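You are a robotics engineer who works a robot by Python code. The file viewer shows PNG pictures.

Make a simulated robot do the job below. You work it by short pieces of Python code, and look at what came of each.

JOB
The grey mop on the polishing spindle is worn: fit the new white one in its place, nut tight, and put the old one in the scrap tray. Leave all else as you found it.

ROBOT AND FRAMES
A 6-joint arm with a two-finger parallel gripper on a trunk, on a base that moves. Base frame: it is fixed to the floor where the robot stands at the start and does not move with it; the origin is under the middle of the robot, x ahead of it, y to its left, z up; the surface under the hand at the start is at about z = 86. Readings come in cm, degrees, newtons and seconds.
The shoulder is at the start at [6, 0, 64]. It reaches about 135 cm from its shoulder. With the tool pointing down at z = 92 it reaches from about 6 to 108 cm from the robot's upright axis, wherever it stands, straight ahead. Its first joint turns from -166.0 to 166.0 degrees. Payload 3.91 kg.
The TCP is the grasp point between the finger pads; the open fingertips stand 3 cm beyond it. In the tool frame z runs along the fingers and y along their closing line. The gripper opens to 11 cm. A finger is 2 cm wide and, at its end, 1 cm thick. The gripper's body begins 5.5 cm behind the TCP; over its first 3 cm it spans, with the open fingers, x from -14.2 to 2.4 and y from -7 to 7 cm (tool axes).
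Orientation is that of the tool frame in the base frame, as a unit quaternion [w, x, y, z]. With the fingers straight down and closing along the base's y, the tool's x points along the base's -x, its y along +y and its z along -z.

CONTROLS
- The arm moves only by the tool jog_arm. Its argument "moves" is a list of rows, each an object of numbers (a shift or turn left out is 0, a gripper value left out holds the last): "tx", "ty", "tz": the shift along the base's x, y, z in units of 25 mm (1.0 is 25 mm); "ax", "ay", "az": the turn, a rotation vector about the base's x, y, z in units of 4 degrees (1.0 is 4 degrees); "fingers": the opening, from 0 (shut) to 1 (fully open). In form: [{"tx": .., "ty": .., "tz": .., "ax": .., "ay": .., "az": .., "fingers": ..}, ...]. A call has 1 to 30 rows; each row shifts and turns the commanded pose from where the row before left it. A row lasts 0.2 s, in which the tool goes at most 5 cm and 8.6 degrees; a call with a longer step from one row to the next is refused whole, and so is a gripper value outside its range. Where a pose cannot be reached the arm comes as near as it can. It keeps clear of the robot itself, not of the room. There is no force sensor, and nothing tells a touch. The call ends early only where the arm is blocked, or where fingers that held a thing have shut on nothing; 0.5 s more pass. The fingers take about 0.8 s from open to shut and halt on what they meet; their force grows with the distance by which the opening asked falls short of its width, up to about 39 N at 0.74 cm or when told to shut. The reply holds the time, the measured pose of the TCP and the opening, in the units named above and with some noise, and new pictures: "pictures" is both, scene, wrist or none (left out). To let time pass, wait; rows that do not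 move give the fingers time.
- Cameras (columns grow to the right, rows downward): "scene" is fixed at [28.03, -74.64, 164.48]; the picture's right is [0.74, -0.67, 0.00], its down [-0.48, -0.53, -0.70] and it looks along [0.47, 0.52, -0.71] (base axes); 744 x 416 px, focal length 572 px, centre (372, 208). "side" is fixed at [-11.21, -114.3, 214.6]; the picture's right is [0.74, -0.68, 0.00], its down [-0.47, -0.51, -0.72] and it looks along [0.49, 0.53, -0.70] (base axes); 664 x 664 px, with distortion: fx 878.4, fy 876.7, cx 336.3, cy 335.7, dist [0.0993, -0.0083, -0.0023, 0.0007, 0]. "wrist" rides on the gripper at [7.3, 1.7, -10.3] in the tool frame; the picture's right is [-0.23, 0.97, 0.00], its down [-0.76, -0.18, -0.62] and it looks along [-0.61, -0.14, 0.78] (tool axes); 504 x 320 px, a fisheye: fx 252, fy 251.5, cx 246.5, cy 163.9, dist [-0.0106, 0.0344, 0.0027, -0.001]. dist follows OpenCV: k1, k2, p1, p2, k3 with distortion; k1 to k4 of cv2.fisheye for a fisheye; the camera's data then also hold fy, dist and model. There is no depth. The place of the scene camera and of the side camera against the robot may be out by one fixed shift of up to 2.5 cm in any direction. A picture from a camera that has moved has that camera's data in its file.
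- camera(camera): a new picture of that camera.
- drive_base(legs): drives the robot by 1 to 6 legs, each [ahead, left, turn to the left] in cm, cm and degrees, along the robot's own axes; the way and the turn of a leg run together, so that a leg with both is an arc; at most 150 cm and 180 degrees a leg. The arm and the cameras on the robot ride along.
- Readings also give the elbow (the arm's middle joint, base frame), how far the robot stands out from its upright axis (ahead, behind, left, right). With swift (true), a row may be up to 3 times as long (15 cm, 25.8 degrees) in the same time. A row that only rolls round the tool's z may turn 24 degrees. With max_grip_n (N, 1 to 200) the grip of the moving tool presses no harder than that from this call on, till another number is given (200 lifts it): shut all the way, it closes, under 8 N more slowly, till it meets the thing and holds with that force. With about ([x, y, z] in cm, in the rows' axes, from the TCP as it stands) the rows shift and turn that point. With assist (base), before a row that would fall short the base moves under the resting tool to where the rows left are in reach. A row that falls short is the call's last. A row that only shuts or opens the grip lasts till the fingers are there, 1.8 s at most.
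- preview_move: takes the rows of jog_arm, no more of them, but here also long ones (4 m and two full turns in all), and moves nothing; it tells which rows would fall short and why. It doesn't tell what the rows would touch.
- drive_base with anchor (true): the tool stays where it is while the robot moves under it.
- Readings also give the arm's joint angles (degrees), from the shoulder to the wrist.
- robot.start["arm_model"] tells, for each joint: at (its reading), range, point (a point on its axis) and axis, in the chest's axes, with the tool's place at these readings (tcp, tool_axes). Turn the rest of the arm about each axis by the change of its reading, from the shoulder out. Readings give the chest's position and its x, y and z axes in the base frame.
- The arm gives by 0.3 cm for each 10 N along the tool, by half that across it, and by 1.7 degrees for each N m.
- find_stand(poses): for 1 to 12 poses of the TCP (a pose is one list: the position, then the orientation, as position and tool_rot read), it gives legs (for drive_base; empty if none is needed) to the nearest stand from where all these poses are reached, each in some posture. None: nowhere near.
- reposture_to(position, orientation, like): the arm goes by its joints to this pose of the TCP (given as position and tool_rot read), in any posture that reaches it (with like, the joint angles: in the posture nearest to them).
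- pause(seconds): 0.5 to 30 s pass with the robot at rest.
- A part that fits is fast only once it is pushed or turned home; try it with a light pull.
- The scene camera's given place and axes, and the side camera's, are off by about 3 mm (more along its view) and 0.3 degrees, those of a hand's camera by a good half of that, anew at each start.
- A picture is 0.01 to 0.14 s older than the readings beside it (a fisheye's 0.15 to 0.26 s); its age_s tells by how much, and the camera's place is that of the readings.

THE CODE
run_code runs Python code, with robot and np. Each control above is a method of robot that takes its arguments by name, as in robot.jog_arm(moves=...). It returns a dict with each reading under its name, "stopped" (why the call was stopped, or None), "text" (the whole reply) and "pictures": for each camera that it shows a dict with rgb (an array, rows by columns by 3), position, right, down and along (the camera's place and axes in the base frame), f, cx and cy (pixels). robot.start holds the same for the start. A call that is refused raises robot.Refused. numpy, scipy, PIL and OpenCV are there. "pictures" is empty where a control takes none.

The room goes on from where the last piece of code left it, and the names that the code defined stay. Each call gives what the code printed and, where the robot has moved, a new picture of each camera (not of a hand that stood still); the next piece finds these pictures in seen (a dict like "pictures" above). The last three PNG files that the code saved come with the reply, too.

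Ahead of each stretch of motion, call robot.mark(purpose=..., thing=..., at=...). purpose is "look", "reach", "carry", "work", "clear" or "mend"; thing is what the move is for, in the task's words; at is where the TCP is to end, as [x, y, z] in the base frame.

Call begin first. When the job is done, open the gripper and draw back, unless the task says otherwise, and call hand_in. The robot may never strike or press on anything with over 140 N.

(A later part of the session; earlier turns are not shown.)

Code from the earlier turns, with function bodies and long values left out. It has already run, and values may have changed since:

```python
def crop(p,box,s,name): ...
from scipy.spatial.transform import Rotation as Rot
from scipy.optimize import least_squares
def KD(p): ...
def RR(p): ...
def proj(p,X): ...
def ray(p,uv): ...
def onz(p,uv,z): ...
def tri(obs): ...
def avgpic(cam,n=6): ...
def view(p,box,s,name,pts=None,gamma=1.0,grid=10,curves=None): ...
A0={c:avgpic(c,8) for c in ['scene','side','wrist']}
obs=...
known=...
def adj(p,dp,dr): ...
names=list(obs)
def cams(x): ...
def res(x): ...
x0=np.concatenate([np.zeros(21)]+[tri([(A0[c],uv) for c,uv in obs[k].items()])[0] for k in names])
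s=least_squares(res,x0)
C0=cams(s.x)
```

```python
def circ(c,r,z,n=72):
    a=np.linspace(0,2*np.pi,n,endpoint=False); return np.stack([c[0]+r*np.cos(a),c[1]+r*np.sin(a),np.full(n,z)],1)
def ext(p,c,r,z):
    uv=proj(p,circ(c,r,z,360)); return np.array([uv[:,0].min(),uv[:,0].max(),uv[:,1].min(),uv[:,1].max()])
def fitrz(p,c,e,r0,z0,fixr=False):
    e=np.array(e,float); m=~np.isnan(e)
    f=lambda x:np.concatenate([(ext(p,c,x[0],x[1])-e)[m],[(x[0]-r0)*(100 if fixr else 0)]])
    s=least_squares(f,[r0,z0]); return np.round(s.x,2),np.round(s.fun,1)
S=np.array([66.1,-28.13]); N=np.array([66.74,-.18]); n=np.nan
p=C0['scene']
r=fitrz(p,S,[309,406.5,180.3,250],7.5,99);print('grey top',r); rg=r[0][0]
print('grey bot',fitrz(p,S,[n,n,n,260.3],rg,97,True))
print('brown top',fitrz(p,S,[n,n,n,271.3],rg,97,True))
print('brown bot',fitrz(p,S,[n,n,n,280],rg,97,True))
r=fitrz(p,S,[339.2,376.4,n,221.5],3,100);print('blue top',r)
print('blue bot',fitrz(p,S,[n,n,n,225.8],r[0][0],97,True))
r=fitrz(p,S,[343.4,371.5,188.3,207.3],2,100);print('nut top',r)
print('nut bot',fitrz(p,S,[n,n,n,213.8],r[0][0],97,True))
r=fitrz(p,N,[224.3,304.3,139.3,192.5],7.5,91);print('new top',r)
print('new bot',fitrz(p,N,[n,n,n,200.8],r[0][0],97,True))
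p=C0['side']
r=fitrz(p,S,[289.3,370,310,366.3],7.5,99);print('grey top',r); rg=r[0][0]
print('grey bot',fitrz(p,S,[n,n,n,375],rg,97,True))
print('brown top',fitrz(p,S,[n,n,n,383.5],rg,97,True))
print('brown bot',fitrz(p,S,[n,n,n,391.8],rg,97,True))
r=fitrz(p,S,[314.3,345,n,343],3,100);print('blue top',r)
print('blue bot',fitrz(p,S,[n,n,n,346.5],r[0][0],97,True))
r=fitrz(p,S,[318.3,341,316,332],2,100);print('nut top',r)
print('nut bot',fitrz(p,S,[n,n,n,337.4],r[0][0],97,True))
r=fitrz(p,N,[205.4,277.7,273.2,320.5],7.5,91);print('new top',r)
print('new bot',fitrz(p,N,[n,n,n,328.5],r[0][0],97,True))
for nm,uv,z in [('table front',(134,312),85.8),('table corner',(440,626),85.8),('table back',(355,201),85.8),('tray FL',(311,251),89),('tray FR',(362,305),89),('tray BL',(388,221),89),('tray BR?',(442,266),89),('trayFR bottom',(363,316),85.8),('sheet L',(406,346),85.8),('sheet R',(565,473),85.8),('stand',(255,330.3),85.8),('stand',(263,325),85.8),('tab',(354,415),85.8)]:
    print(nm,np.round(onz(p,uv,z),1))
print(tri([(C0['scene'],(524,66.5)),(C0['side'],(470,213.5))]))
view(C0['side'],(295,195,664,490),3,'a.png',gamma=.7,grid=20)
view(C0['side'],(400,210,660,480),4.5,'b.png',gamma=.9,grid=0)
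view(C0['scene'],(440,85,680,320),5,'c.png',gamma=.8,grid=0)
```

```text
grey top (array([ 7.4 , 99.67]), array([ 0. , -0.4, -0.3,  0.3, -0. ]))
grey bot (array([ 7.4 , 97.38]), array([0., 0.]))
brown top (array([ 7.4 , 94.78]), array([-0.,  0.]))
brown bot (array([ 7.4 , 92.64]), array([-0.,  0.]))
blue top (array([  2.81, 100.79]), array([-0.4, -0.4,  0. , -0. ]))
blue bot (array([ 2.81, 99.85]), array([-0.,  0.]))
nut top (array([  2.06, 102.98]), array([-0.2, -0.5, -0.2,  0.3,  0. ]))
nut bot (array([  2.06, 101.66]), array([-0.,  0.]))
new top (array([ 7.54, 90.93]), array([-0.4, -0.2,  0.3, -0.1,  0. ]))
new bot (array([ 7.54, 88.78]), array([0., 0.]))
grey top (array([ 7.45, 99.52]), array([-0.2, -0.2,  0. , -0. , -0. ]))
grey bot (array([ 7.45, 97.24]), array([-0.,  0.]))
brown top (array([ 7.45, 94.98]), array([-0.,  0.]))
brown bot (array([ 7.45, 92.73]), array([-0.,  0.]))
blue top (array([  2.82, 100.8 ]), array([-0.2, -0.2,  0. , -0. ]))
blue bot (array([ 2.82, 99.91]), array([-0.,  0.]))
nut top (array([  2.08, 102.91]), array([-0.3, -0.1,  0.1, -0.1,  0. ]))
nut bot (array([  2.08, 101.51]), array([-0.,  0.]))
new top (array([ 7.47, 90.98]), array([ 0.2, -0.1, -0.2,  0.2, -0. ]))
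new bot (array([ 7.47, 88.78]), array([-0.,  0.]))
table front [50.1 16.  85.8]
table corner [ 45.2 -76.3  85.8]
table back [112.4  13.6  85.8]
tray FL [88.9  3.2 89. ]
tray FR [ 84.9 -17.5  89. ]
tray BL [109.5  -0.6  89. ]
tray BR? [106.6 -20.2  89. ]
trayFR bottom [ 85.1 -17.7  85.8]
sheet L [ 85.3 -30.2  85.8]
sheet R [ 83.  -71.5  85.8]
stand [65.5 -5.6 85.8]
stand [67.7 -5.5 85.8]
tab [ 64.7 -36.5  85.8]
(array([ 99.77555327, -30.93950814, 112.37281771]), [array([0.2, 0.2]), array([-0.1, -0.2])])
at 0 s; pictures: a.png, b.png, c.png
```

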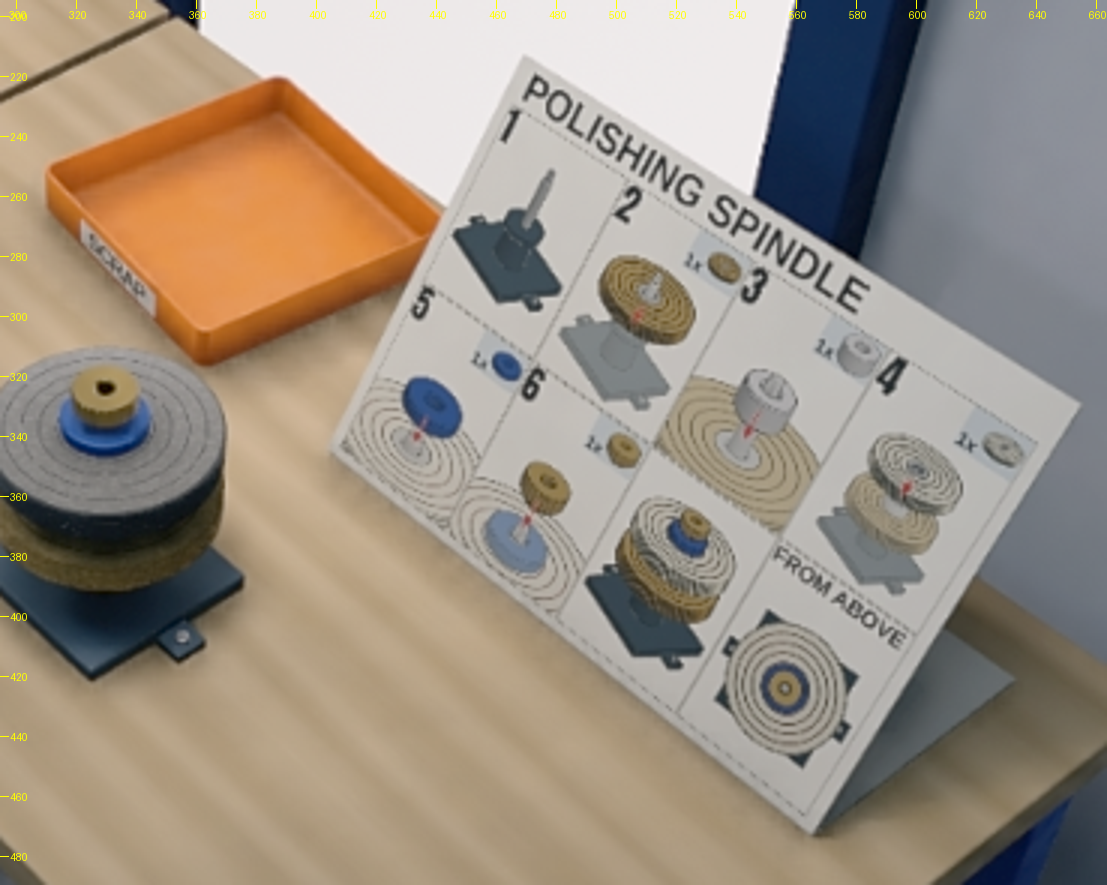

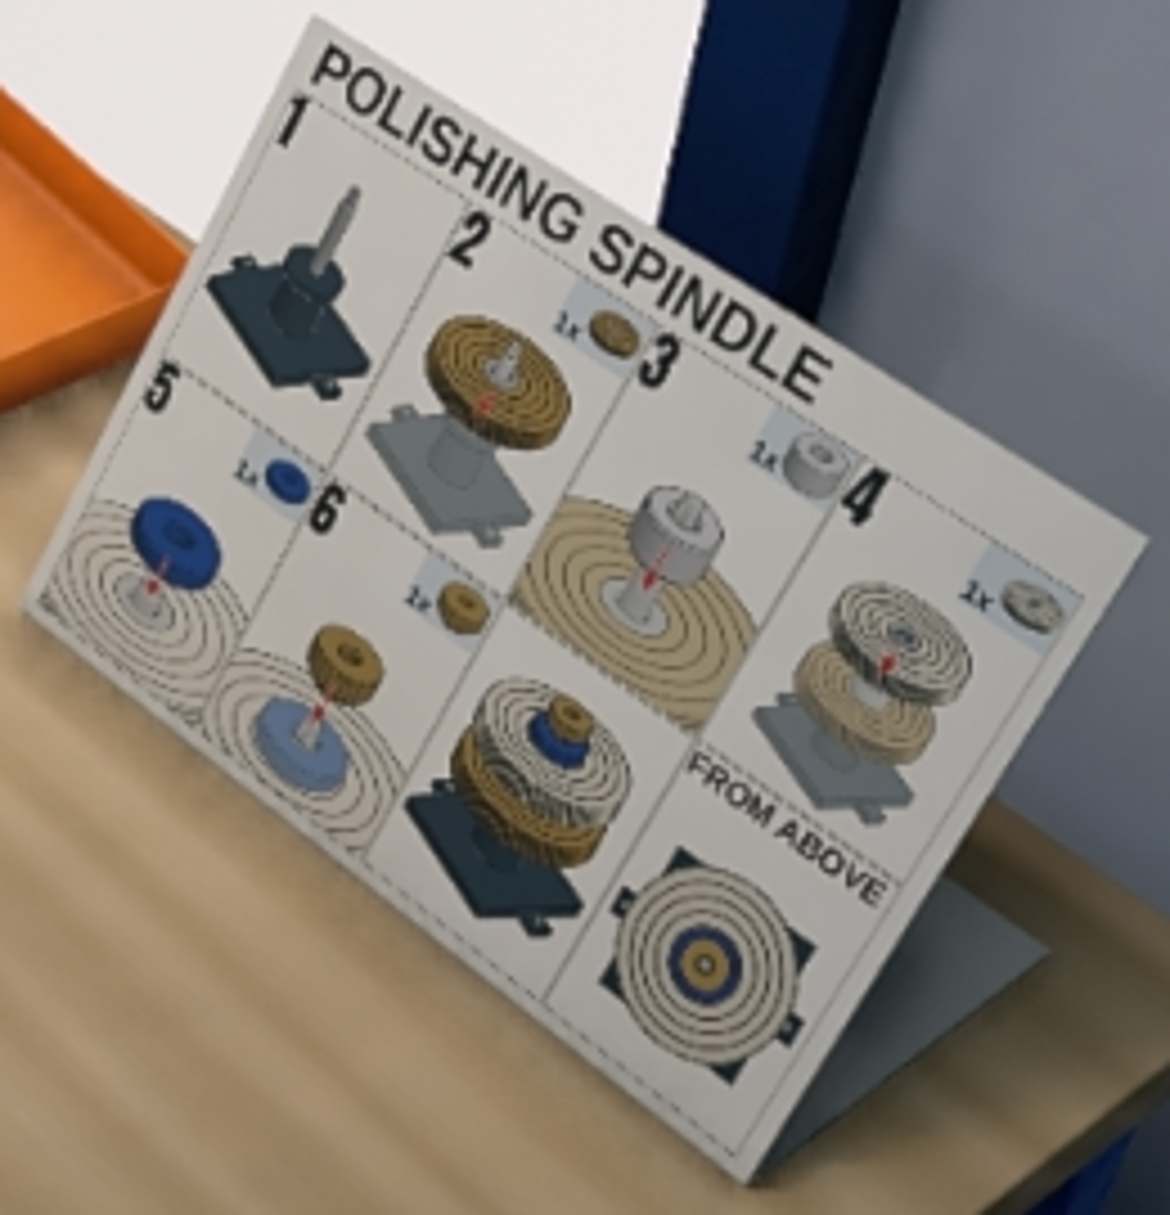

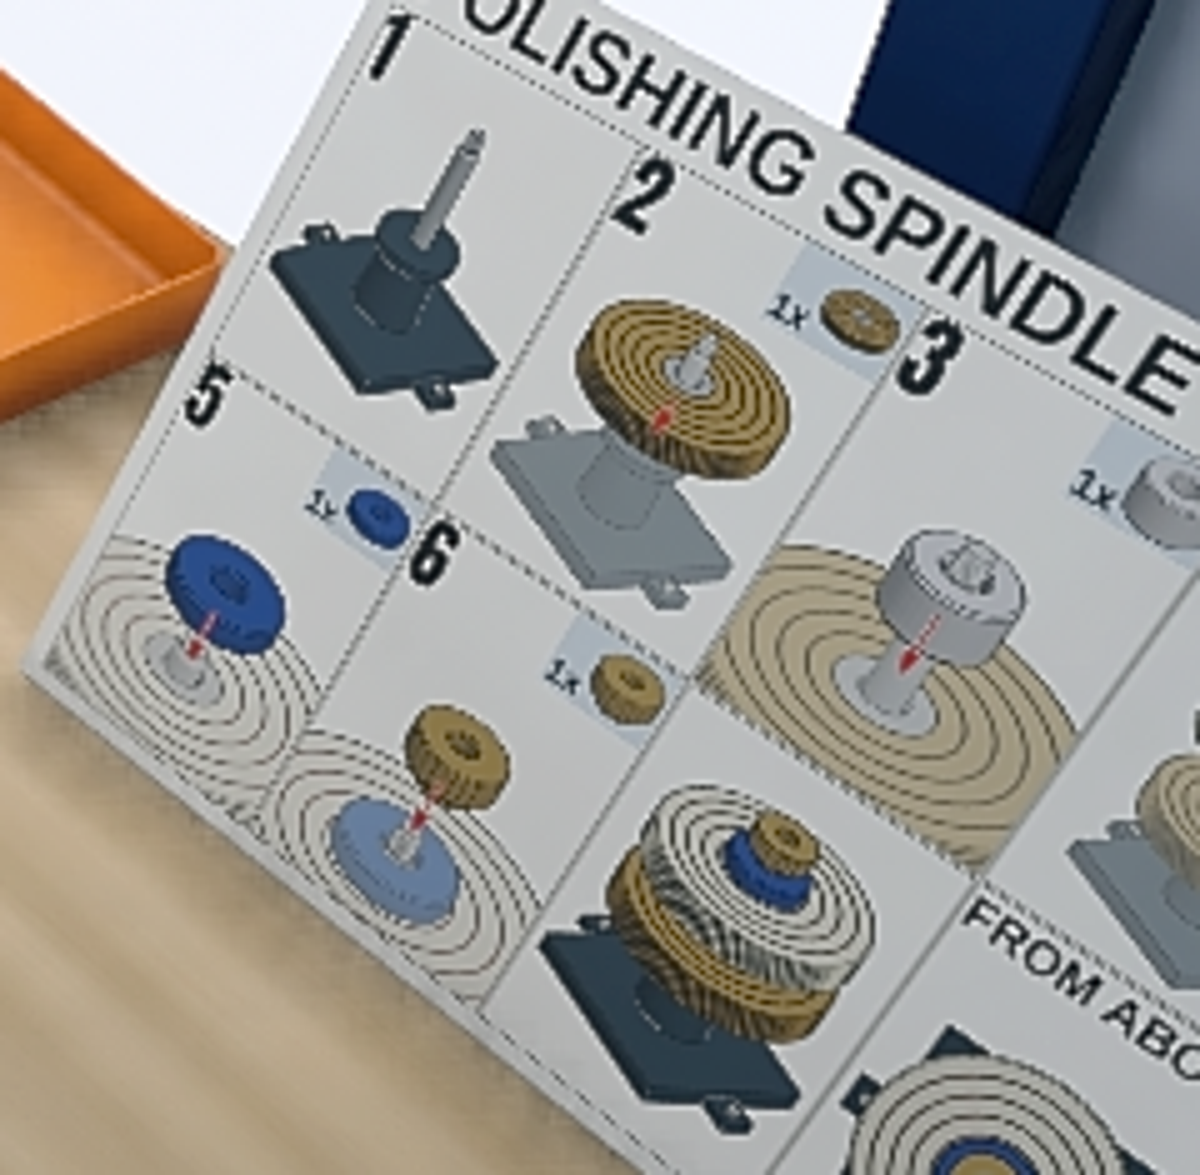

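```python
AM=robot.start['arm_model']; CH=np.array(robot.start['chest position']); CA=np.array(robot.start['chest axes']).T
def fk(q):
    R=np.eye(3); t=np.zeros(3); pts=[]
    for i in range(7):
        ax=np.array(AM['axis'][i]); pt=np.array(AM['point'][i])
        pts.append(CH+CA@(R@pt+t))
        if not ax.any(): continue
        Ri=Rot.from_rotvec(ax/np.linalg.norm(ax)*np.radians(q[i]-AM['at'][i])).as_matrix()
        t=t+R@(pt-Ri@pt); R=R@Ri
    return CH+CA@(R@np.array(AM['tcp'])+t), Rot.from_matrix(CA@R@np.array(AM['tool_axes']).T), np.array(pts)
def ik(P,R,q0):
    idx=[0,1,3,4,5,6]; q0=np.array(q0,float)
    def f(x):
        q=q0.copy(); q[idx]=x; p,r,_=fk(q)
        return np.concatenate([p-P,np.degrees((r*R.inv()).as_rotvec())*.5,(x-q0[idx])*1e-3])
    s=least_squares(f,q0[idx]); q=q0.copy(); q[idx]=s.x; return q
def Q2R(q): return Rot.from_quat([q[1],q[2],q[3],q[0]])
def R2Q(R): q=R.as_quat(); return [float(q[3]),float(q[0]),float(q[1]),float(q[2])]
RD=Q2R([0,0,1,0])
def Rz(a): return Rot.from_euler('z',a,degrees=True)
def down(yaw): return Rz(yaw)*RD
p,r,_=fk(robot.start['joint angles']); print(p,R2Q(r))
T0=np.array(robot.start['position'])
w=C0['wrist']
for uv in [(418,171),(446,216),(91,217),(73,264),(427,166),(440,183),(452,210)]:
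    d=ray(w,uv)
    print(uv,[np.round(RD.inv().apply(w['position']+d*((T0[0]-xx)-w['position'][0])/d[0]-T0),2) for xx in (2.4,2.0,1.2)])
# body corners from fixed cameras
print('rail corner',RD.inv().apply(onz(C0['scene'],(210,46.5),T0[2]+5.5)-T0),RD.inv().apply(onz(C0['side'],(217,205.5),T0[2]+5.5)-T0))
print('rail corner2',RD.inv().apply(onz(C0['scene'],(238,35.5),T0[2]+5.5)-T0))
for uv in [(271,173.5),(283,162),(250,161)]:
    print('copper',uv,[np.round(RD.inv().apply(onz(C0['side'],uv,T0[2]+h)-T0),1) for h in (5.5,7,8.5)])
def rows_from(poses,P,R,fing=None):
    out=[]
    for i,(p,r) in enumerate(poses):
        d=(np.array(p)-P)/2.5; a=np.degrees((r*R.inv()).as_rotvec())/4
        row=dict(tx=float(d[0]),ty=float(d[1]),tz=float(d[2]),ax=float(a[0]),ay=float(a[1]),az=float(a[2]))
        if fing is not None:
            f=fing[i] if hasattr(fing,'__len__') else fing
            if f is not None: row['fingers']=float(np.clip(f/11,0,1))
        out.append(row); P=np.array(p,float); R=r
    return out
poses=[(T0+(np.array([66.1,-28.1,109])-T0)*t,down(-193*t)) for t in np.linspace(0,1,11)[1:]]+[(np.array([66.1,-28.1,104.3]),down(-193+336*t)) for t in np.linspace(0,1,15)]
r=robot.preview_move(moves=rows_from(poses,T0,RD)); print(r['text'])
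```

```text
[ 58.96387081  -3.74837222 118.30828454] [0.0017510801289744506, 0.00010439383568911825, 0.9999984493279387, -0.00015544139386622664]
(418, 171) [array([ 2.4 ,  5.39, -5.67]), array([ 2.  ,  5.7 , -5.29]), array([ 1.2 ,  6.33, -4.55])]
(446, 216) [array([ 2.4 ,  5.34, -7.35]), array([ 2.  ,  5.65, -7.11]), array([ 1.2 ,  6.26, -6.64])]
(91, 217) [array([ 2.4 , -5.36, -5.37]), array([ 2.  , -5.92, -4.98]), array([ 1.2 , -7.04, -4.18])]
(73, 264) [array([ 2.4 , -5.15, -7.36]), array([ 2.  , -5.7 , -7.13]), array([ 1.2 , -6.79, -6.66])]
(427, 166) [array([ 2.4 ,  5.78, -5.55]), array([ 2.  ,  6.13, -5.17]), array([ 1.2 ,  6.82, -4.41])]
(440, 183) [array([ 2.4 ,  5.79, -6.29]), array([ 2.  ,  6.14, -5.97]), array([ 1.2 ,  6.83, -5.32])]
(452, 210) [array([ 2.4 ,  5.6 , -7.23]), array([ 2.  ,  5.93, -6.99]), array([ 1.2 ,  6.6 , -6.49])]
rail corner [ 2.16699884 -5.53656368 -5.5       ] [ 2.0724408  -5.45259648 -5.5       ]
rail corner2 [-2.15495143 -5.58843599 -5.5       ]
copper (271, 173.5) [array([-10.9,  -4.2,  -5.5]), array([-9.6, -6. , -7. ]), array([-8.2, -7.8, -8.5])]
copper (283, 162) [array([-14.9,  -2.8,  -5.5]), array([-13.5,  -4.6,  -7. ]), array([-12. ,  -6.4,  -8.5])]
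copper (250, 161) [array([-10.7,   1.4,  -5.5]), array([-9.3, -0.4, -7. ]), array([-7.9, -2.3, -8.5])]
every row is in reach
at 0 s; pictures: scene, wrist, side
```

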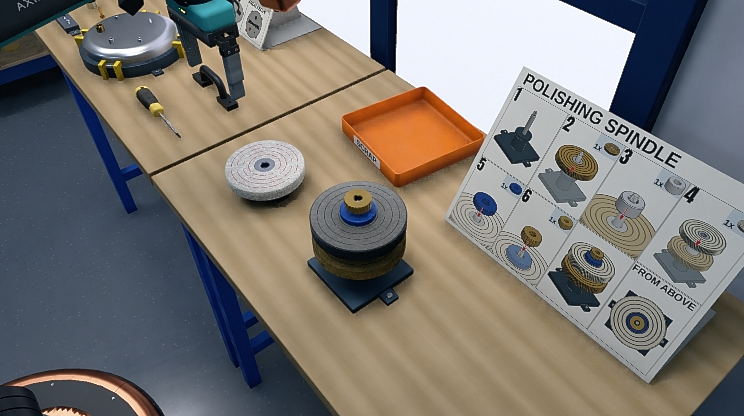

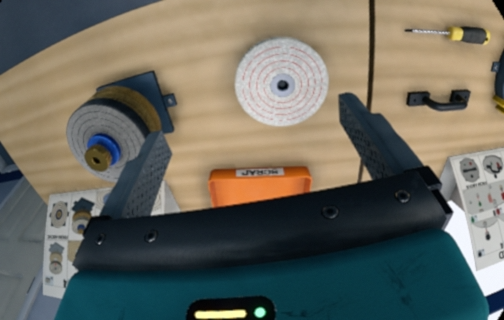

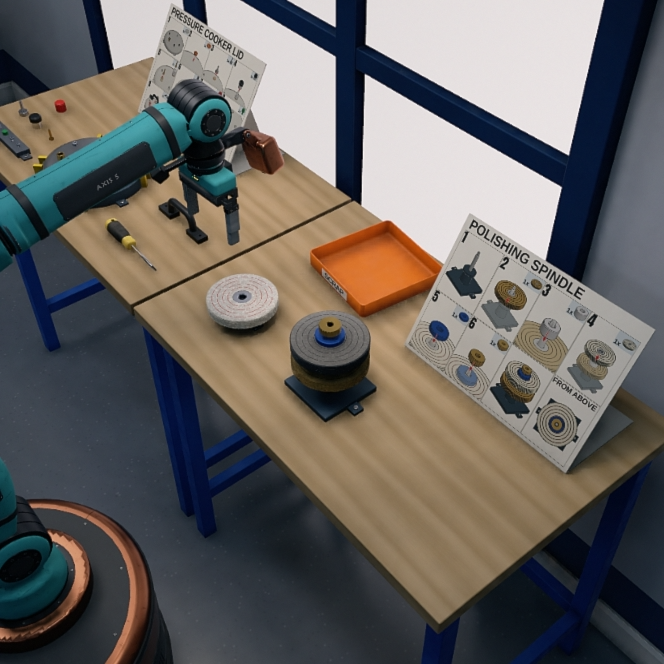

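```python
CP=np.array([59.26,-4.01,118.04]); CR=RD; CF=11.0
LOG=[]
def show(r):
    R=Q2R(r['tool_rot'])
    print('t',r['clock'],'pos',r['position'],'cmd',np.round(CP,2),'err',np.round(np.array(r['position'])-CP,2),'rot err',np.round(np.degrees((R*CR.inv()).as_rotvec()),2),'w',r['width'],'q',r['joint angles'],'stopped',r['stopped'])
def run(poses,fing=None,**kw):
    global CP,CR,CF,last
    rows=rows_from(poses,CP,CR,fing)
    for i in range(0,len(rows),30):
        r=robot.jog_arm(moves=rows[i:i+30],**kw); last=r
        j=min(i+30,len(rows))-1
        CP=np.array(poses[j][0],float); CR=poses[j][1]
        for row in rows[i:i+30]:
            if 'fingers' in row: CF=row['fingers']*11
        LOG.append((CP.copy(),CR,r)); show(r)
        if r['stopped']:
            print(r['text']); raise RuntimeError('stopped')
    return r
def ease(n,a=.2):
    t=np.linspace(0,1,n+1)[1:]; v=1/(1-a)
    return np.where(t<a,v*t*t/(2*a),np.where(t>1-a,1-v*(1-t)**2/(2*a),v*(t-a/2)))
robot.mark(purpose='reach',thing='nut',at=[66.1,-28.1,104.4])
tgt=np.array([66.1,-28.13,108.0]); ts=ease(26,.12)
poses=[(CP+(tgt-CP)*np.array([np.sin(t*np.pi/2),np.sin(t*np.pi/2),t**1.5]),down(-190*t)) for t in ts]
run(poses,[11-4.8*t for t in ts])
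def fixed(c,n=6):
    p=dict(C0[c]); p['rgb']=avgpic(c,n)['rgb']; return p
def snap(n=6):
    ps=[robot.camera(camera='wrist') for _ in range(n)]
    w=dict(ps[-1]['pictures']['wrist']); w['rgb']=(np.mean([q['pictures']['wrist']['rgb'].astype(float) for q in ps],0)+.5).astype(np.uint8)
    for k in ['position','right','down','along']: w[k]=np.mean([q['pictures']['wrist'][k] for q in ps],0)
    d=dict(wrist=w,scene=fixed('scene',n),side=fixed('side',n),raw=ps[-1])
    return d
A1=snap(); print(A1['raw']['text'])
view(A1['wrist'],(100,0,400,230),4,'a.png',gamma=.7,pts=np.vstack([circ(S,2.07,102.92),circ(S,2.82,100.8),circ(S,7.45,99.55)]))
view(A1['scene'],(298,100,424,290),6,'b.png',gamma=.6)
```

```text
t 6.4 pos [65.95, -27.93, 108.15] cmd [ 66.1  -28.13 108.  ] err [-0.15  0.2   0.15] rot err [0.13 0.22 0.13] w 6.19 q [25.1, 6.5, 0.0, 81.4, 0.0, 92.1, 164.8] stopped None
taken
at 6 s; pictures: scene, wrist, side, a.png, b.png
```

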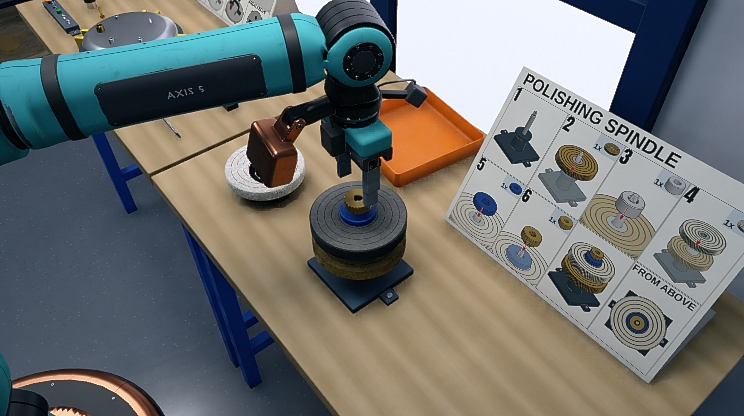

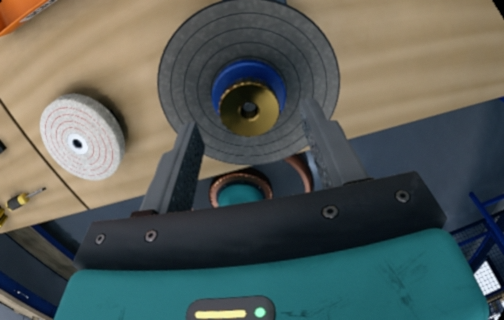

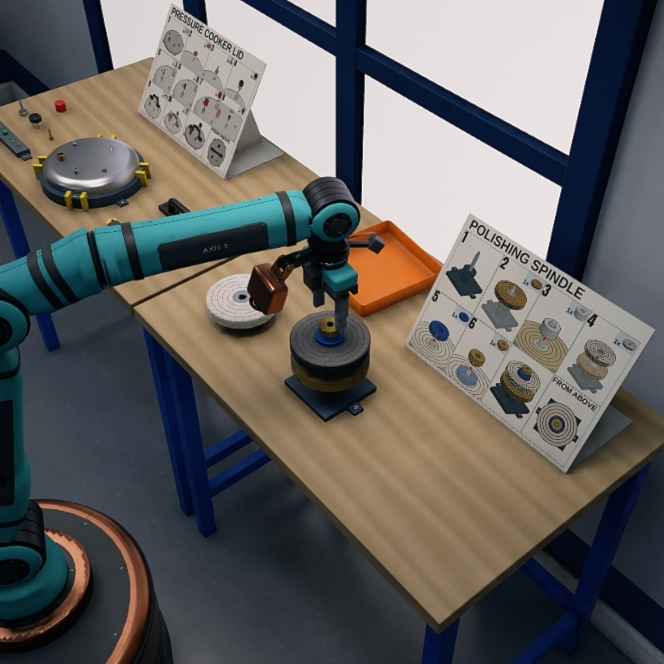

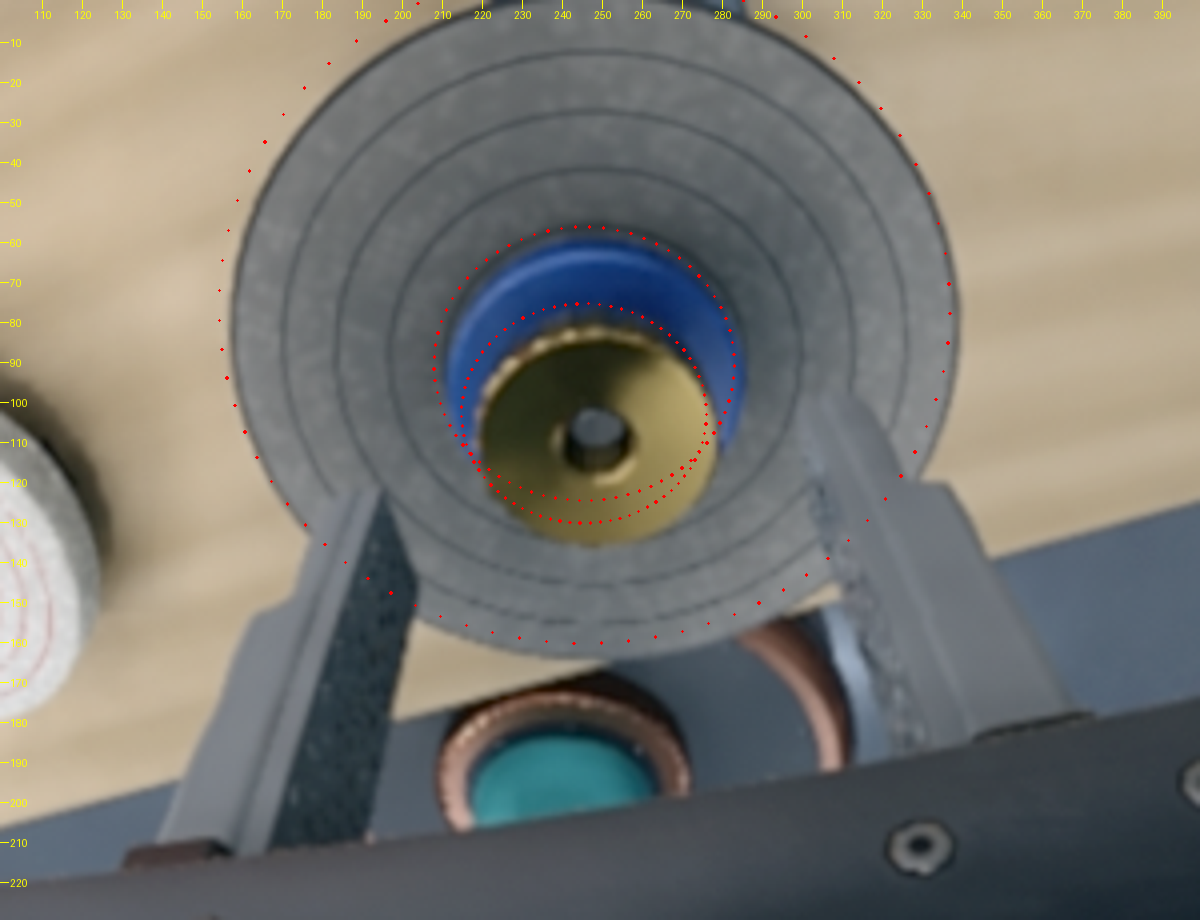

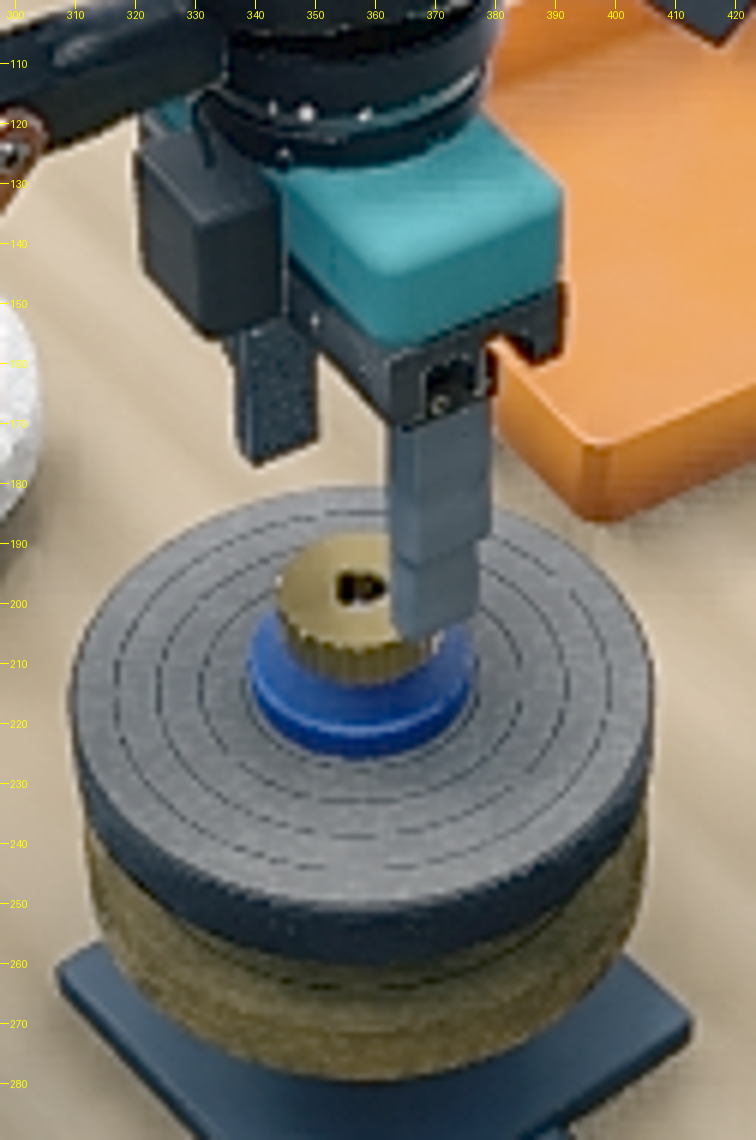

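```python
view(A1['wrist'],(30,85,140,190),9,'a.png',gamma=.6)
view(A1['wrist'],(175,45,330,170),7,'b.png',gamma=.7)
view(A1['side'],(295,255,375,350),10,'c.png',gamma=.6)
print(A1['wrist']['position'],last['position'],last['tool_rot'],last['text'])
Rm=Q2R(last['tool_rot']); w=A1['wrist']
print(Rm.inv().apply(w['position']-last['position']),Rm.inv().apply(RR(w)))
Rm=Q2R(robot.start['tool_rot']); w=A0['wrist']
print(Rm.inv().apply(w['position']-T0),Rm.inv().apply(RR(w)))
print([robot.camera(camera='wrist')['pictures']['wrist']['position'] for _ in range(3)])
print(fk(last['joint angles'])[0])
```

```text
[ 72.8  -31.02 118.42] [65.95, -27.93, 108.15] [-0.001, 0.996, -0.086, -0.002] clock: 6.4
position: [65.95, -27.93, 108.15]
tool_rot: [-0.001, 0.996, -0.086, -0.002]
width: 6.19
joint angles: [25.1, 6.5, 0.0, 81.4, 0.0, 92.1, 164.8]
elbow: [16.37, -4.8, 122.43]
joints allow a turn about the tool's z of: [0.0, -330.0]
robot x, y, heading: [0.16, -0.14, -0.1]
stands out: [75.7, 30.5, 30.5, 34.0]
chest position: [6.19, -0.05, 63.85]
chest axes: [[1.0, 0.0, -0.0032], [0.0, 1.0, 0.0011], [0.0032, -0.0011, 1.0]]
[  7.23550435   1.85312588 -10.30324712] [[-0.22692533  0.97390815 -0.00216231]
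 [-0.76128485 -0.1787119  -0.6232458 ]
 [-0.60738095 -0.139832    0.78206415]]
[  7.35060532   1.69       -10.29531939] [[-2.25699949e-01  9.74300000e-01 -2.51399949e-04]
 [-7.61554076e-01 -1.76500000e-01 -6.23724354e-01]
 [-6.07664586e-01 -1.40600000e-01  7.81686235e-01]]
[array([ 72.8 , -31.02, 118.42]), array([ 72.8 , -31.02, 118.42]), array([ 72.8 , -31.02, 118.42])]
[ 65.63253621 -27.78613997 108.50088428]
at 6 s; pictures: a.png, b.png, c.png
```

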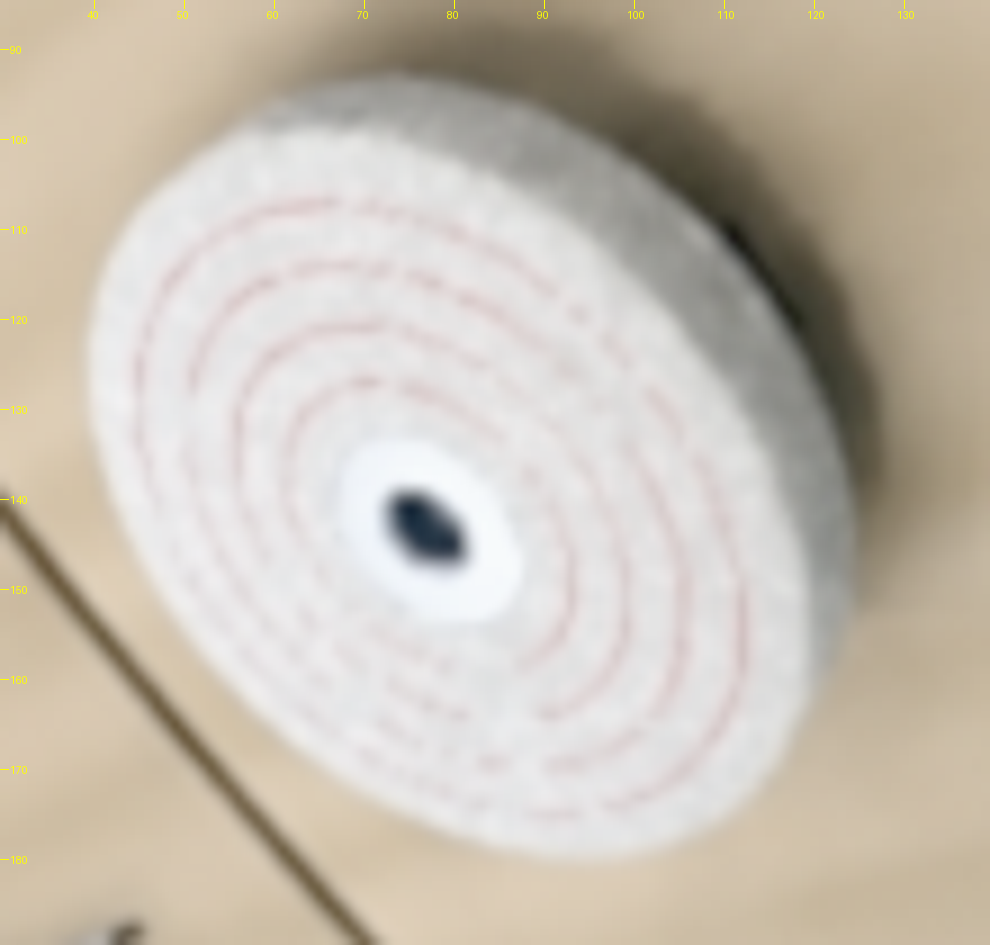

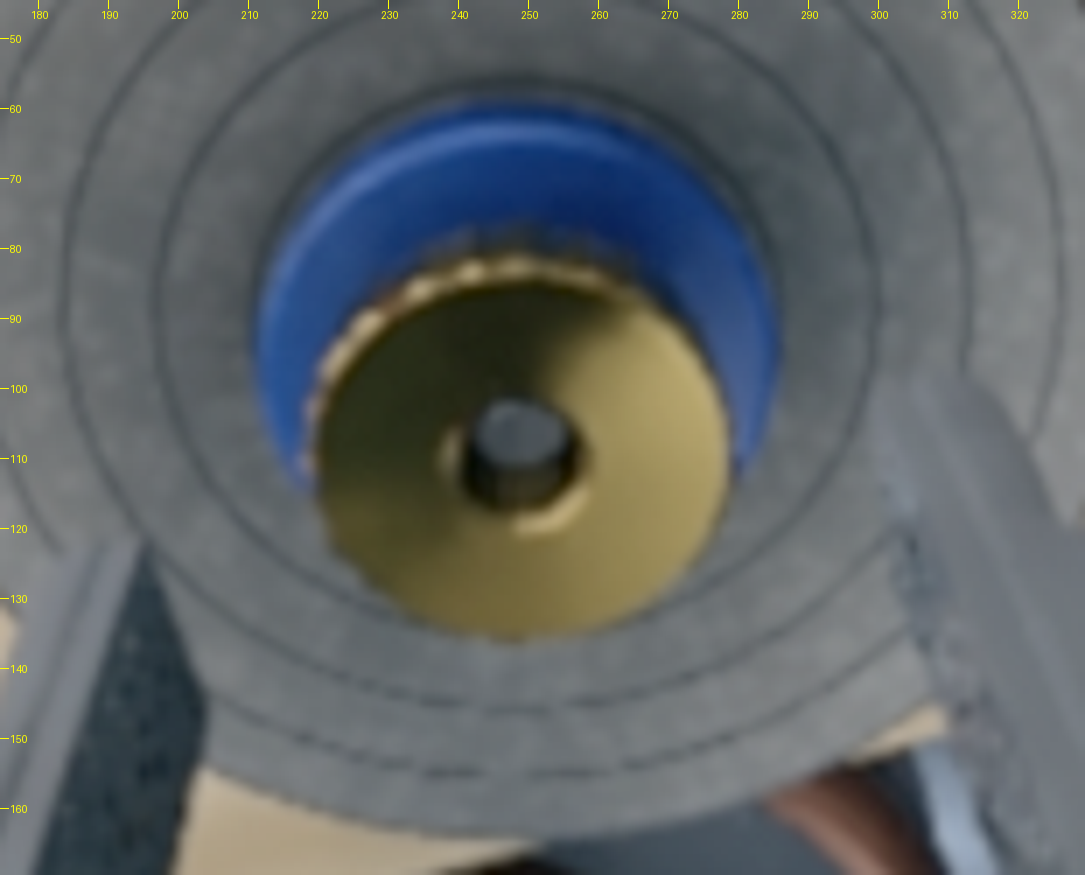

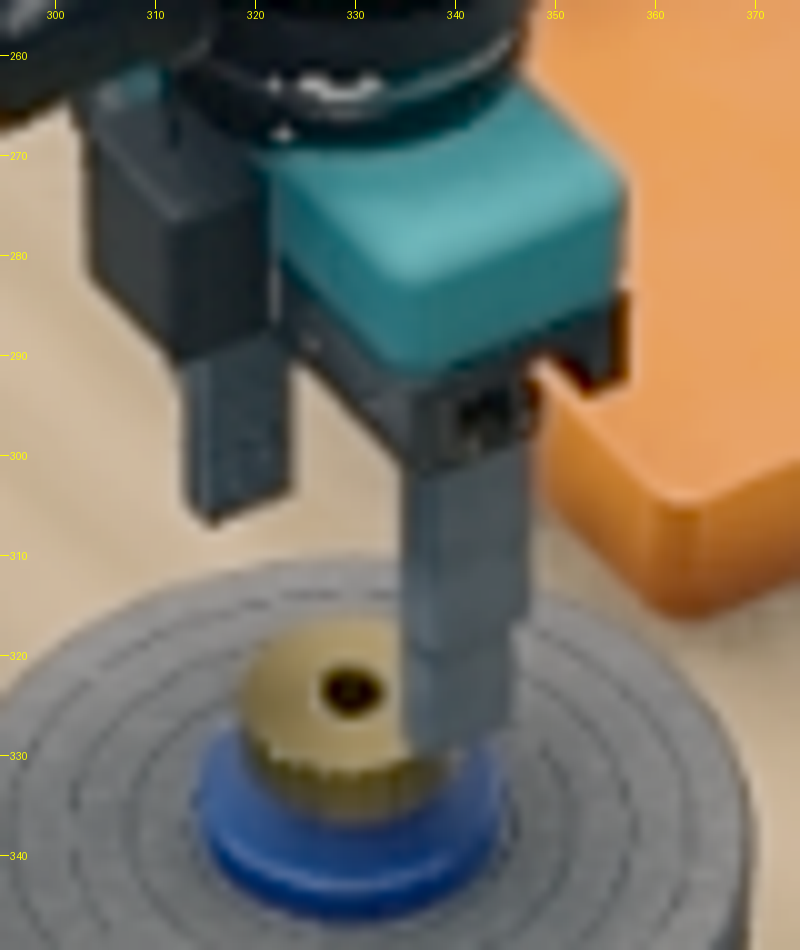

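```python
from scipy.ndimage import map_coordinates, gaussian_filter
WP=np.array([7.3,1.72,-10.3]); WR=Rot.from_matrix(np.array([[-0.2263,0.9741,0],[-0.7614,-0.1772,-0.6235],[-0.6075,-0.1406,0.7818]])).as_matrix()
def wcam(P,R,m=np.zeros(6),rgb=None):
    w=dict(A0['wrist']); w['position']=np.array(P)+R.apply(WP+m[:3]); M=R.apply(Rot.from_rotvec(np.radians(m[3:])).apply(WR))
    w['right'],w['down'],w['along']=M
    if rgb is not None: w['rgb']=rgb
    return w
def edges(p,pts3,half=2.5,minG=4,sel=None):
    uv=proj(p,pts3); t=np.roll(uv,-1,0)-np.roll(uv,1,0); nn=np.stack([t[:,1],-t[:,0]],1); nn/=np.linalg.norm(nn,axis=1)[:,None]
    img=p['rgb'].astype(float); out=[]; s=np.arange(-half,half+.01,.1)
    for i in range(len(uv)):
        if sel is not None and not sel(uv[i]): continue
        q=uv[i]+s[:,None]*nn[i]
        if q.min()<1 or q[:,0].max()>img.shape[1]-2 or q[:,1].max()>img.shape[0]-2: continue
        def smp(o): return np.mean([np.stack([map_coordinates(img[...,c],[(q+o*nn[i]+k*np.array([-nn[i,1],nn[i,0]]))[:,1],(q+o*nn[i]+k*np.array([-nn[i,1],nn[i,0]]))[:,0]],order=1) for c in range(3)],1) for k in(-.7,0,.7)],0)
        g=np.linalg.norm(smp(.7)-smp(-.7),axis=1); j=g.argmax()
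        if 1<j<len(s)-2 and g[j]>minG: out.append(q[j])
    return np.array(out)
def cdist(p,pts3,E):
    uv=proj(p,pts3); d=E[:,None]-uv[None]; j=(d**2).sum(2).argmin(1)
    t=(np.roll(uv,-1,0)-np.roll(uv,1,0))[j]; nn=np.stack([t[:,1],-t[:,0]],1); nn/=np.linalg.norm(nn,axis=1)[:,None]
    return ((E-uv[j])*nn).sum(1)
def getedge(p,c,r,z,sel=None,half=3):
    x=np.array([c[0],c[1],r])
    for h in (half,1.6):
        E=edges(p,circ(x[:2],x[2],z,90),h,sel=sel)
        x=least_squares(lambda x:cdist(p,circ(x[:2],x[2],z,720),E),x,loss='cauchy',f_scale=.3).x
    e=cdist(p,circ(x[:2],x[2],z,720),E)
    return E[abs(e)<.6],x
shots=[(T0,Q2R(robot.start['tool_rot']),11.02),(np.array(last['position']),Q2R(last['tool_rot']),6.19)]
w1=A1['wrist']; c1=onz(w1,(248.7,110.3),102.92)[:2]
CE=[]
for nm,cam,p,c,r,z,sel in [
 ('grey','scene',C0['scene'],S,7.45,99.6,lambda uv:uv[1]<215),('grey','side',C0['side'],S,7.45,99.55,lambda uv:uv[1]<338),
 ('grey',0,C0['wrist'],S,7.45,99.55,lambda uv:uv[0]<112 and uv[1]>125),('grey',1,w1,c1,7.45,99.55,lambda uv:uv[1]<115 or 205<uv[0]<300),
 ('new','scene',C0['scene'],N,7.5,90.95,lambda uv:uv[1]<165),('new','side',C0['side'],N,7.5,90.95,lambda uv:uv[1]<296),('new',0,C0['wrist'],N,7.5,90.95,lambda uv:uv[1]>80),
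 ('new',1,w1,onz(w1,(77,143.3),90.95)[:2],7.5,90.95,lambda uv:uv[1]-uv[0]>62)]:
    E,x=getedge(p,c,r,z,sel); CE.append((nm,cam,E)); print(nm,cam,len(E),np.round(x,2))
PO={k:[(0 if c=='wrist' else c,uv) for c,uv in o.items()] for k,o in obs.items()}
PO['nut'].append((1,(248.6,110.5))); PO['new'].append((1,(77,143.3)))
# finger corners: shot, (sx, sy, outer), cam, uv
FO=[(0,(1,-1,1),'scene',(232.7,99.5)),(0,(1,-1,1),'side',(230.3,244.3)),(0,(-1,-1,1),'scene',(244.3,95)),(0,(-1,-1,1),'side',(238.3,241)),
(0,(1,1,0),'scene',(190.7,66.3)),(0,(-1,1,0),'scene',(201.5,62)),(0,(-1,1,0),'side',(198.3,211)),(0,(1,1,0),0,(338,93.5)),(0,(-1,1,0),0,(339,121)),(0,(1,-1,0),0,(161,130)),(0,(-1,-1,0),0,(171.5,153.5)),
(1,(1,-1,0),1,(195.5,121)),(1,(-1,-1,0),1,(204.3,146)),(1,(1,1,0),1,(299.3,97.5)),
(1,(-1,1,1),'scene',(366,206.3)),(1,(1,1,1),'scene',(377,202.7)),(1,(-1,-1,0),'scene',(339.8,177.2)),(1,(1,-1,0),'scene',(350.3,173)),
(1,(-1,-1,0),'side',(315.5,307.2)),(1,(1,-1,0),'side',(323.8,303.7)),(1,(-1,1,1),'side',(337,331)),(1,(1,1,1),'side',(345.3,327.7))]
PN=list(PO); X0={k:s_ for k,s_ in zip(names,s.x[21:].reshape(-1,3))}
def unpack(x):
    d={}; d['m']=x[15:21]; d['fw'],d['ft'],d['rm']=x[21:24]; d['grey']=x[24:27]; o=27
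    C={'scene':adj(A0['scene'],x[0:3]+x[3:6],x[6:9]),'side':adj(A0['side'],x[0:3]+x[9:12],x[12:15])}
    for k in PN: d[k]=x[o:o+3]; o+=3
    d['pose']=[]; d['pn']=x[o:].reshape(-1,6)
    for i,(P,R,w) in enumerate(shots):
        P2=P+x[o:o+3]; R2=Rot.from_rotvec(np.radians(x[o+3:o+6]))*R; o+=6; d['pose'].append((P2,R2)); C[i]=wcam(P2,R2,d['m'])
    return d,C
def bres(x):
    d,C=unpack(x)
    r=[x[0:3]/1.5,x[3:6]/.3,x[6:9]/.25,x[9:12]/.3,x[12:15]/.25,x[15:18]/.17,x[18:21]/.17,(x[21:24]-[1,1,7.5])/[.1,.15,.1],(d['pn']/[.08,.08,.08,.12,.12,.12]).ravel(),(d['grey'][:2]-d['nut'][:2])/.05]
    for k in PN:
        for c,uv in PO[k]: r.append((proj(C[c],d[k])[0]-uv)/.45)
    for i,(sx,sy,ou),c,uv in FO:
        P,R=d['pose'][i]; r.append((proj(C[c],P+R.apply([sx*d['fw'],sy*(shots[i][2]/2+ou*d['ft']),3]))[0]-uv)/.7)
    for nm,c,E in CE:
        r.append(cdist(C[c],circ(d[nm][:2],d['rm'],d[nm][2],360),E)/(.3*np.sqrt(len(E)/4)))
    return np.concatenate(r)
xb=np.concatenate([s.x[:15],np.zeros(6),[1,1,7.5],[66,-28.1,99.55]]+[X0[k] for k in PN]+[np.zeros(6*len(shots))])
sb=least_squares(bres,xb,loss='soft_l1',f_scale=1.5); D,CC=unpack(sb.x); print(sb.cost,np.round(sb.x[:15],2))
for k,v in D.items():
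    if k!='pose': print(k,np.round(v,2))
sd=np.sqrt(np.diag(np.linalg.inv(sb.jac.T@sb.jac))); print(np.round(sd[24:33],2))
```

```text
grey scene 37 [ 66.08 -28.2    7.48]
grey side 41 [ 66.03 -28.22   7.51]
grey 0 28 [ 66.03 -28.12   7.51]
grey 1 56 [ 65.58 -28.16   7.53]
new scene 45 [66.76 -0.19  7.44]
new side 45 [66.73 -0.21  7.44]
new 0 49 [66.81 -0.19  7.46]
new 1 47 [66.34 -0.09  7.49]
32.407741648158535 [ 0.01  0.79 -2.54 -0.17 -0.04  0.05  0.2   0.44 -0.01  0.17  0.07 -0.12
 -0.01  0.06 -0.04]
m [-0.   -0.19  0.08 -0.01  0.01  0.02]
fw 0.94
ft 0.87
rm 7.38
grey [ 65.88 -27.89  99.82]
nut [ 65.89 -27.88 103.16]
new [66.59 -0.21 91.31]
c1 [ 60.05 -21.19  87.14]
c2 [ 59.38 -33.74  87.2 ]
sd [61.06 23.92 86.66]
hh [74.84 26.37 87.71]
tab [69.5  50.05 87.04]
pn [[-0.02 -0.01  0.02 -0.03 -0.05 -0.02]
 [ 0.02  0.   -0.01 -0.02 -0.04  0.01]]
[0.07 0.07 0.1  0.07 0.07 0.09 0.08 0.09 0.13]
at 6 s; pictures: none, as the robot has not moved
```

```python
def report(x):
    d,C=unpack(x)
    for k in PN: print(k,[(c,np.round(proj(C[c],d[k])[0]-uv,1).tolist()) for c,uv in PO[k]])
    for i,(sx,sy,ou),c,uv in FO:
        P,R=d['pose'][i]; print(i,(sx,sy,ou),c,np.round(proj(C[c],P+R.apply([sx*d['fw'],sy*(shots[i][2]/2+ou*d['ft']),3]))[0]-uv,1))
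    for nm,c,E in CE:
        e=cdist(C[c],circ(d[nm][:2],d['rm'],d[nm][2],360),E); print(nm,c,np.round([e.mean(),e.std()],2))
report(sb.x)
```

```text
nut [('scene', [-0.5, 0.2]), ('side', [-0.3, 0.0]), (0, [-0.2, 0.5]), (1, [0.0, -0.2])]
new [('scene', [0.1, 0.1]), ('side', [-0.0, 0.1]), (0, [-0.0, 0.2]), (1, [0.0, 0.1])]
c1 [('scene', [0.1, 0.1]), ('side', [-0.2, -0.0]), (0, [-0.0, 0.1])]
c2 [('scene', [0.1, -0.1]), ('side', [0.0, -0.1]), (0, [-0.0, -0.3])]
sd [('scene', [-0.2, 0.0]), ('side', [0.2, 0.0]), (0, [0.1, 0.0])]
hh [('scene', [-0.3, 0.3]), ('side', [-0.3, 0.1]), (0, [-0.1, 1.0])]
tab [('scene', [0.1, -0.0]), ('side', [0.0, 0.1]), (0, [0.1, -0.1])]
0 (1, -1, 1) scene [0.3 0. ]
0 (1, -1, 1) side [0.  0.7]
0 (-1, -1, 1) scene [-0.  -0.7]
0 (-1, -1, 1) side [ 0.4 -0.4]
0 (1, 1, 0) scene [-0.1 -0.1]
0 (-1, 1, 0) scene [-0.  -0.3]
0 (-1, 1, 0) side [0.4 0.1]
0 (1, 1, 0) 0 [-0.4  0.1]
0 (-1, 1, 0) 0 [-0.2 -0.1]
0 (1, -1, 0) 0 [-0.4 -0.1]
0 (-1, -1, 0) 0 [ 0.2 -0.3]
1 (1, -1, 0) 1 [0.1 0.3]
1 (-1, -1, 0) 1 [0.9 0. ]
1 (1, 1, 0) 1 [-1.4  2.6]
1 (-1, 1, 1) scene [0.1 0.7]
1 (1, 1, 1) scene [ 0.4 -0.8]
1 (-1, -1, 0) scene [0.9 0.8]
1 (1, -1, 0) scene [1.4 0.4]
1 (-1, -1, 0) side [0.4 0.7]
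1 (1, -1, 0) side [0.9 0.4]
1 (-1, 1, 1) side [ 0.1 -0.3]
1 (1, 1, 1) side [ 0.8 -1. ]
grey scene [0.01 0.23]
grey side [-0.04  0.29]
grey 0 [0.01 0.21]
grey 1 [0.02 0.2 ]
new scene [0.06 0.15]
new side [0.06 0.11]
new 0 [-0.1   0.14]
new 1 [0.01 0.08]
at 6 s; pictures: none, as the robot has not moved
```

```python
S=np.array([65.89,-27.88]); N=D['new'][:2].copy()
C0['scene']=CC['scene']; C0['side']=CC['side']; WM=D['m'].copy()
def line(P,R=None,n=None,v=2.5,w=7.0,a=.25,P0=None,R0=None):
    P0=CP if P0 is None else np.array(P0,float); R0=CR if R0 is None else R0
    P=np.array(P,float); R=R0 if R is None else R; rv=(R*R0.inv()).as_rotvec()
    if n is None: n=int(np.ceil(max(np.linalg.norm(P-P0)/v,np.degrees(np.linalg.norm(rv))/w,1)/(1-a)))
    return [(P0+(P-P0)*t,Rot.from_rotvec(rv*t)*R0) for t in ease(n,a)]
def snap(n=5):
    w=avgpic('wrist',n)
    Rw=Rot.from_matrix(RR(w).T@WR); Pw=w['position']-Rw.apply(WP)
    Rm=Q2R(last['tool_rot']); Pm=np.array(last['position'])
    R=Rot.from_rotvec((Rw*Rm.inv()).as_rotvec()/2)*Rm; P=(Pw+Pm)/2
    print('pose by cam',np.round(Pw,2),'reading',Pm,'rot err by cam',np.round(np.degrees((Rw*CR.inv()).as_rotvec()),2))
    return dict(wrist=wcam(P,R,WM,w['rgb']),scene=fixed('scene',n),side=fixed('side',n),P=P,R=R,w=last['width'],CP=CP.copy(),CR=CR)
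run(line([65.95,-27.95,104.45],n=5))
A2=snap()
view(A2['wrist'],(130,20,370,220),4.5,'a.png',gamma=.7,pts=np.vstack([circ(S,2.04,103.15),circ(S,2.78,101.0),circ(S,7.38,99.82)]))
view(A2['scene'],(315,150,405,250),9,'b.png',gamma=.6)
```

```text
t 7.9 pos [65.74, -27.8, 104.6] cmd [ 65.95 -27.95 104.45] err [-0.21  0.15  0.15] rot err [0.25 0.21 0.13] w 6.19 q [25.0, 6.0, 0.0, 85.8, 0.0, 88.4, 164.8] stopped None
pose by cam [ 65.69 -27.93 104.96] reading [ 65.74 -27.8  104.6 ] rot err by cam [0.08 0.2  0.17]
at 8 s; pictures: scene, wrist, side, a.png, b.png
```

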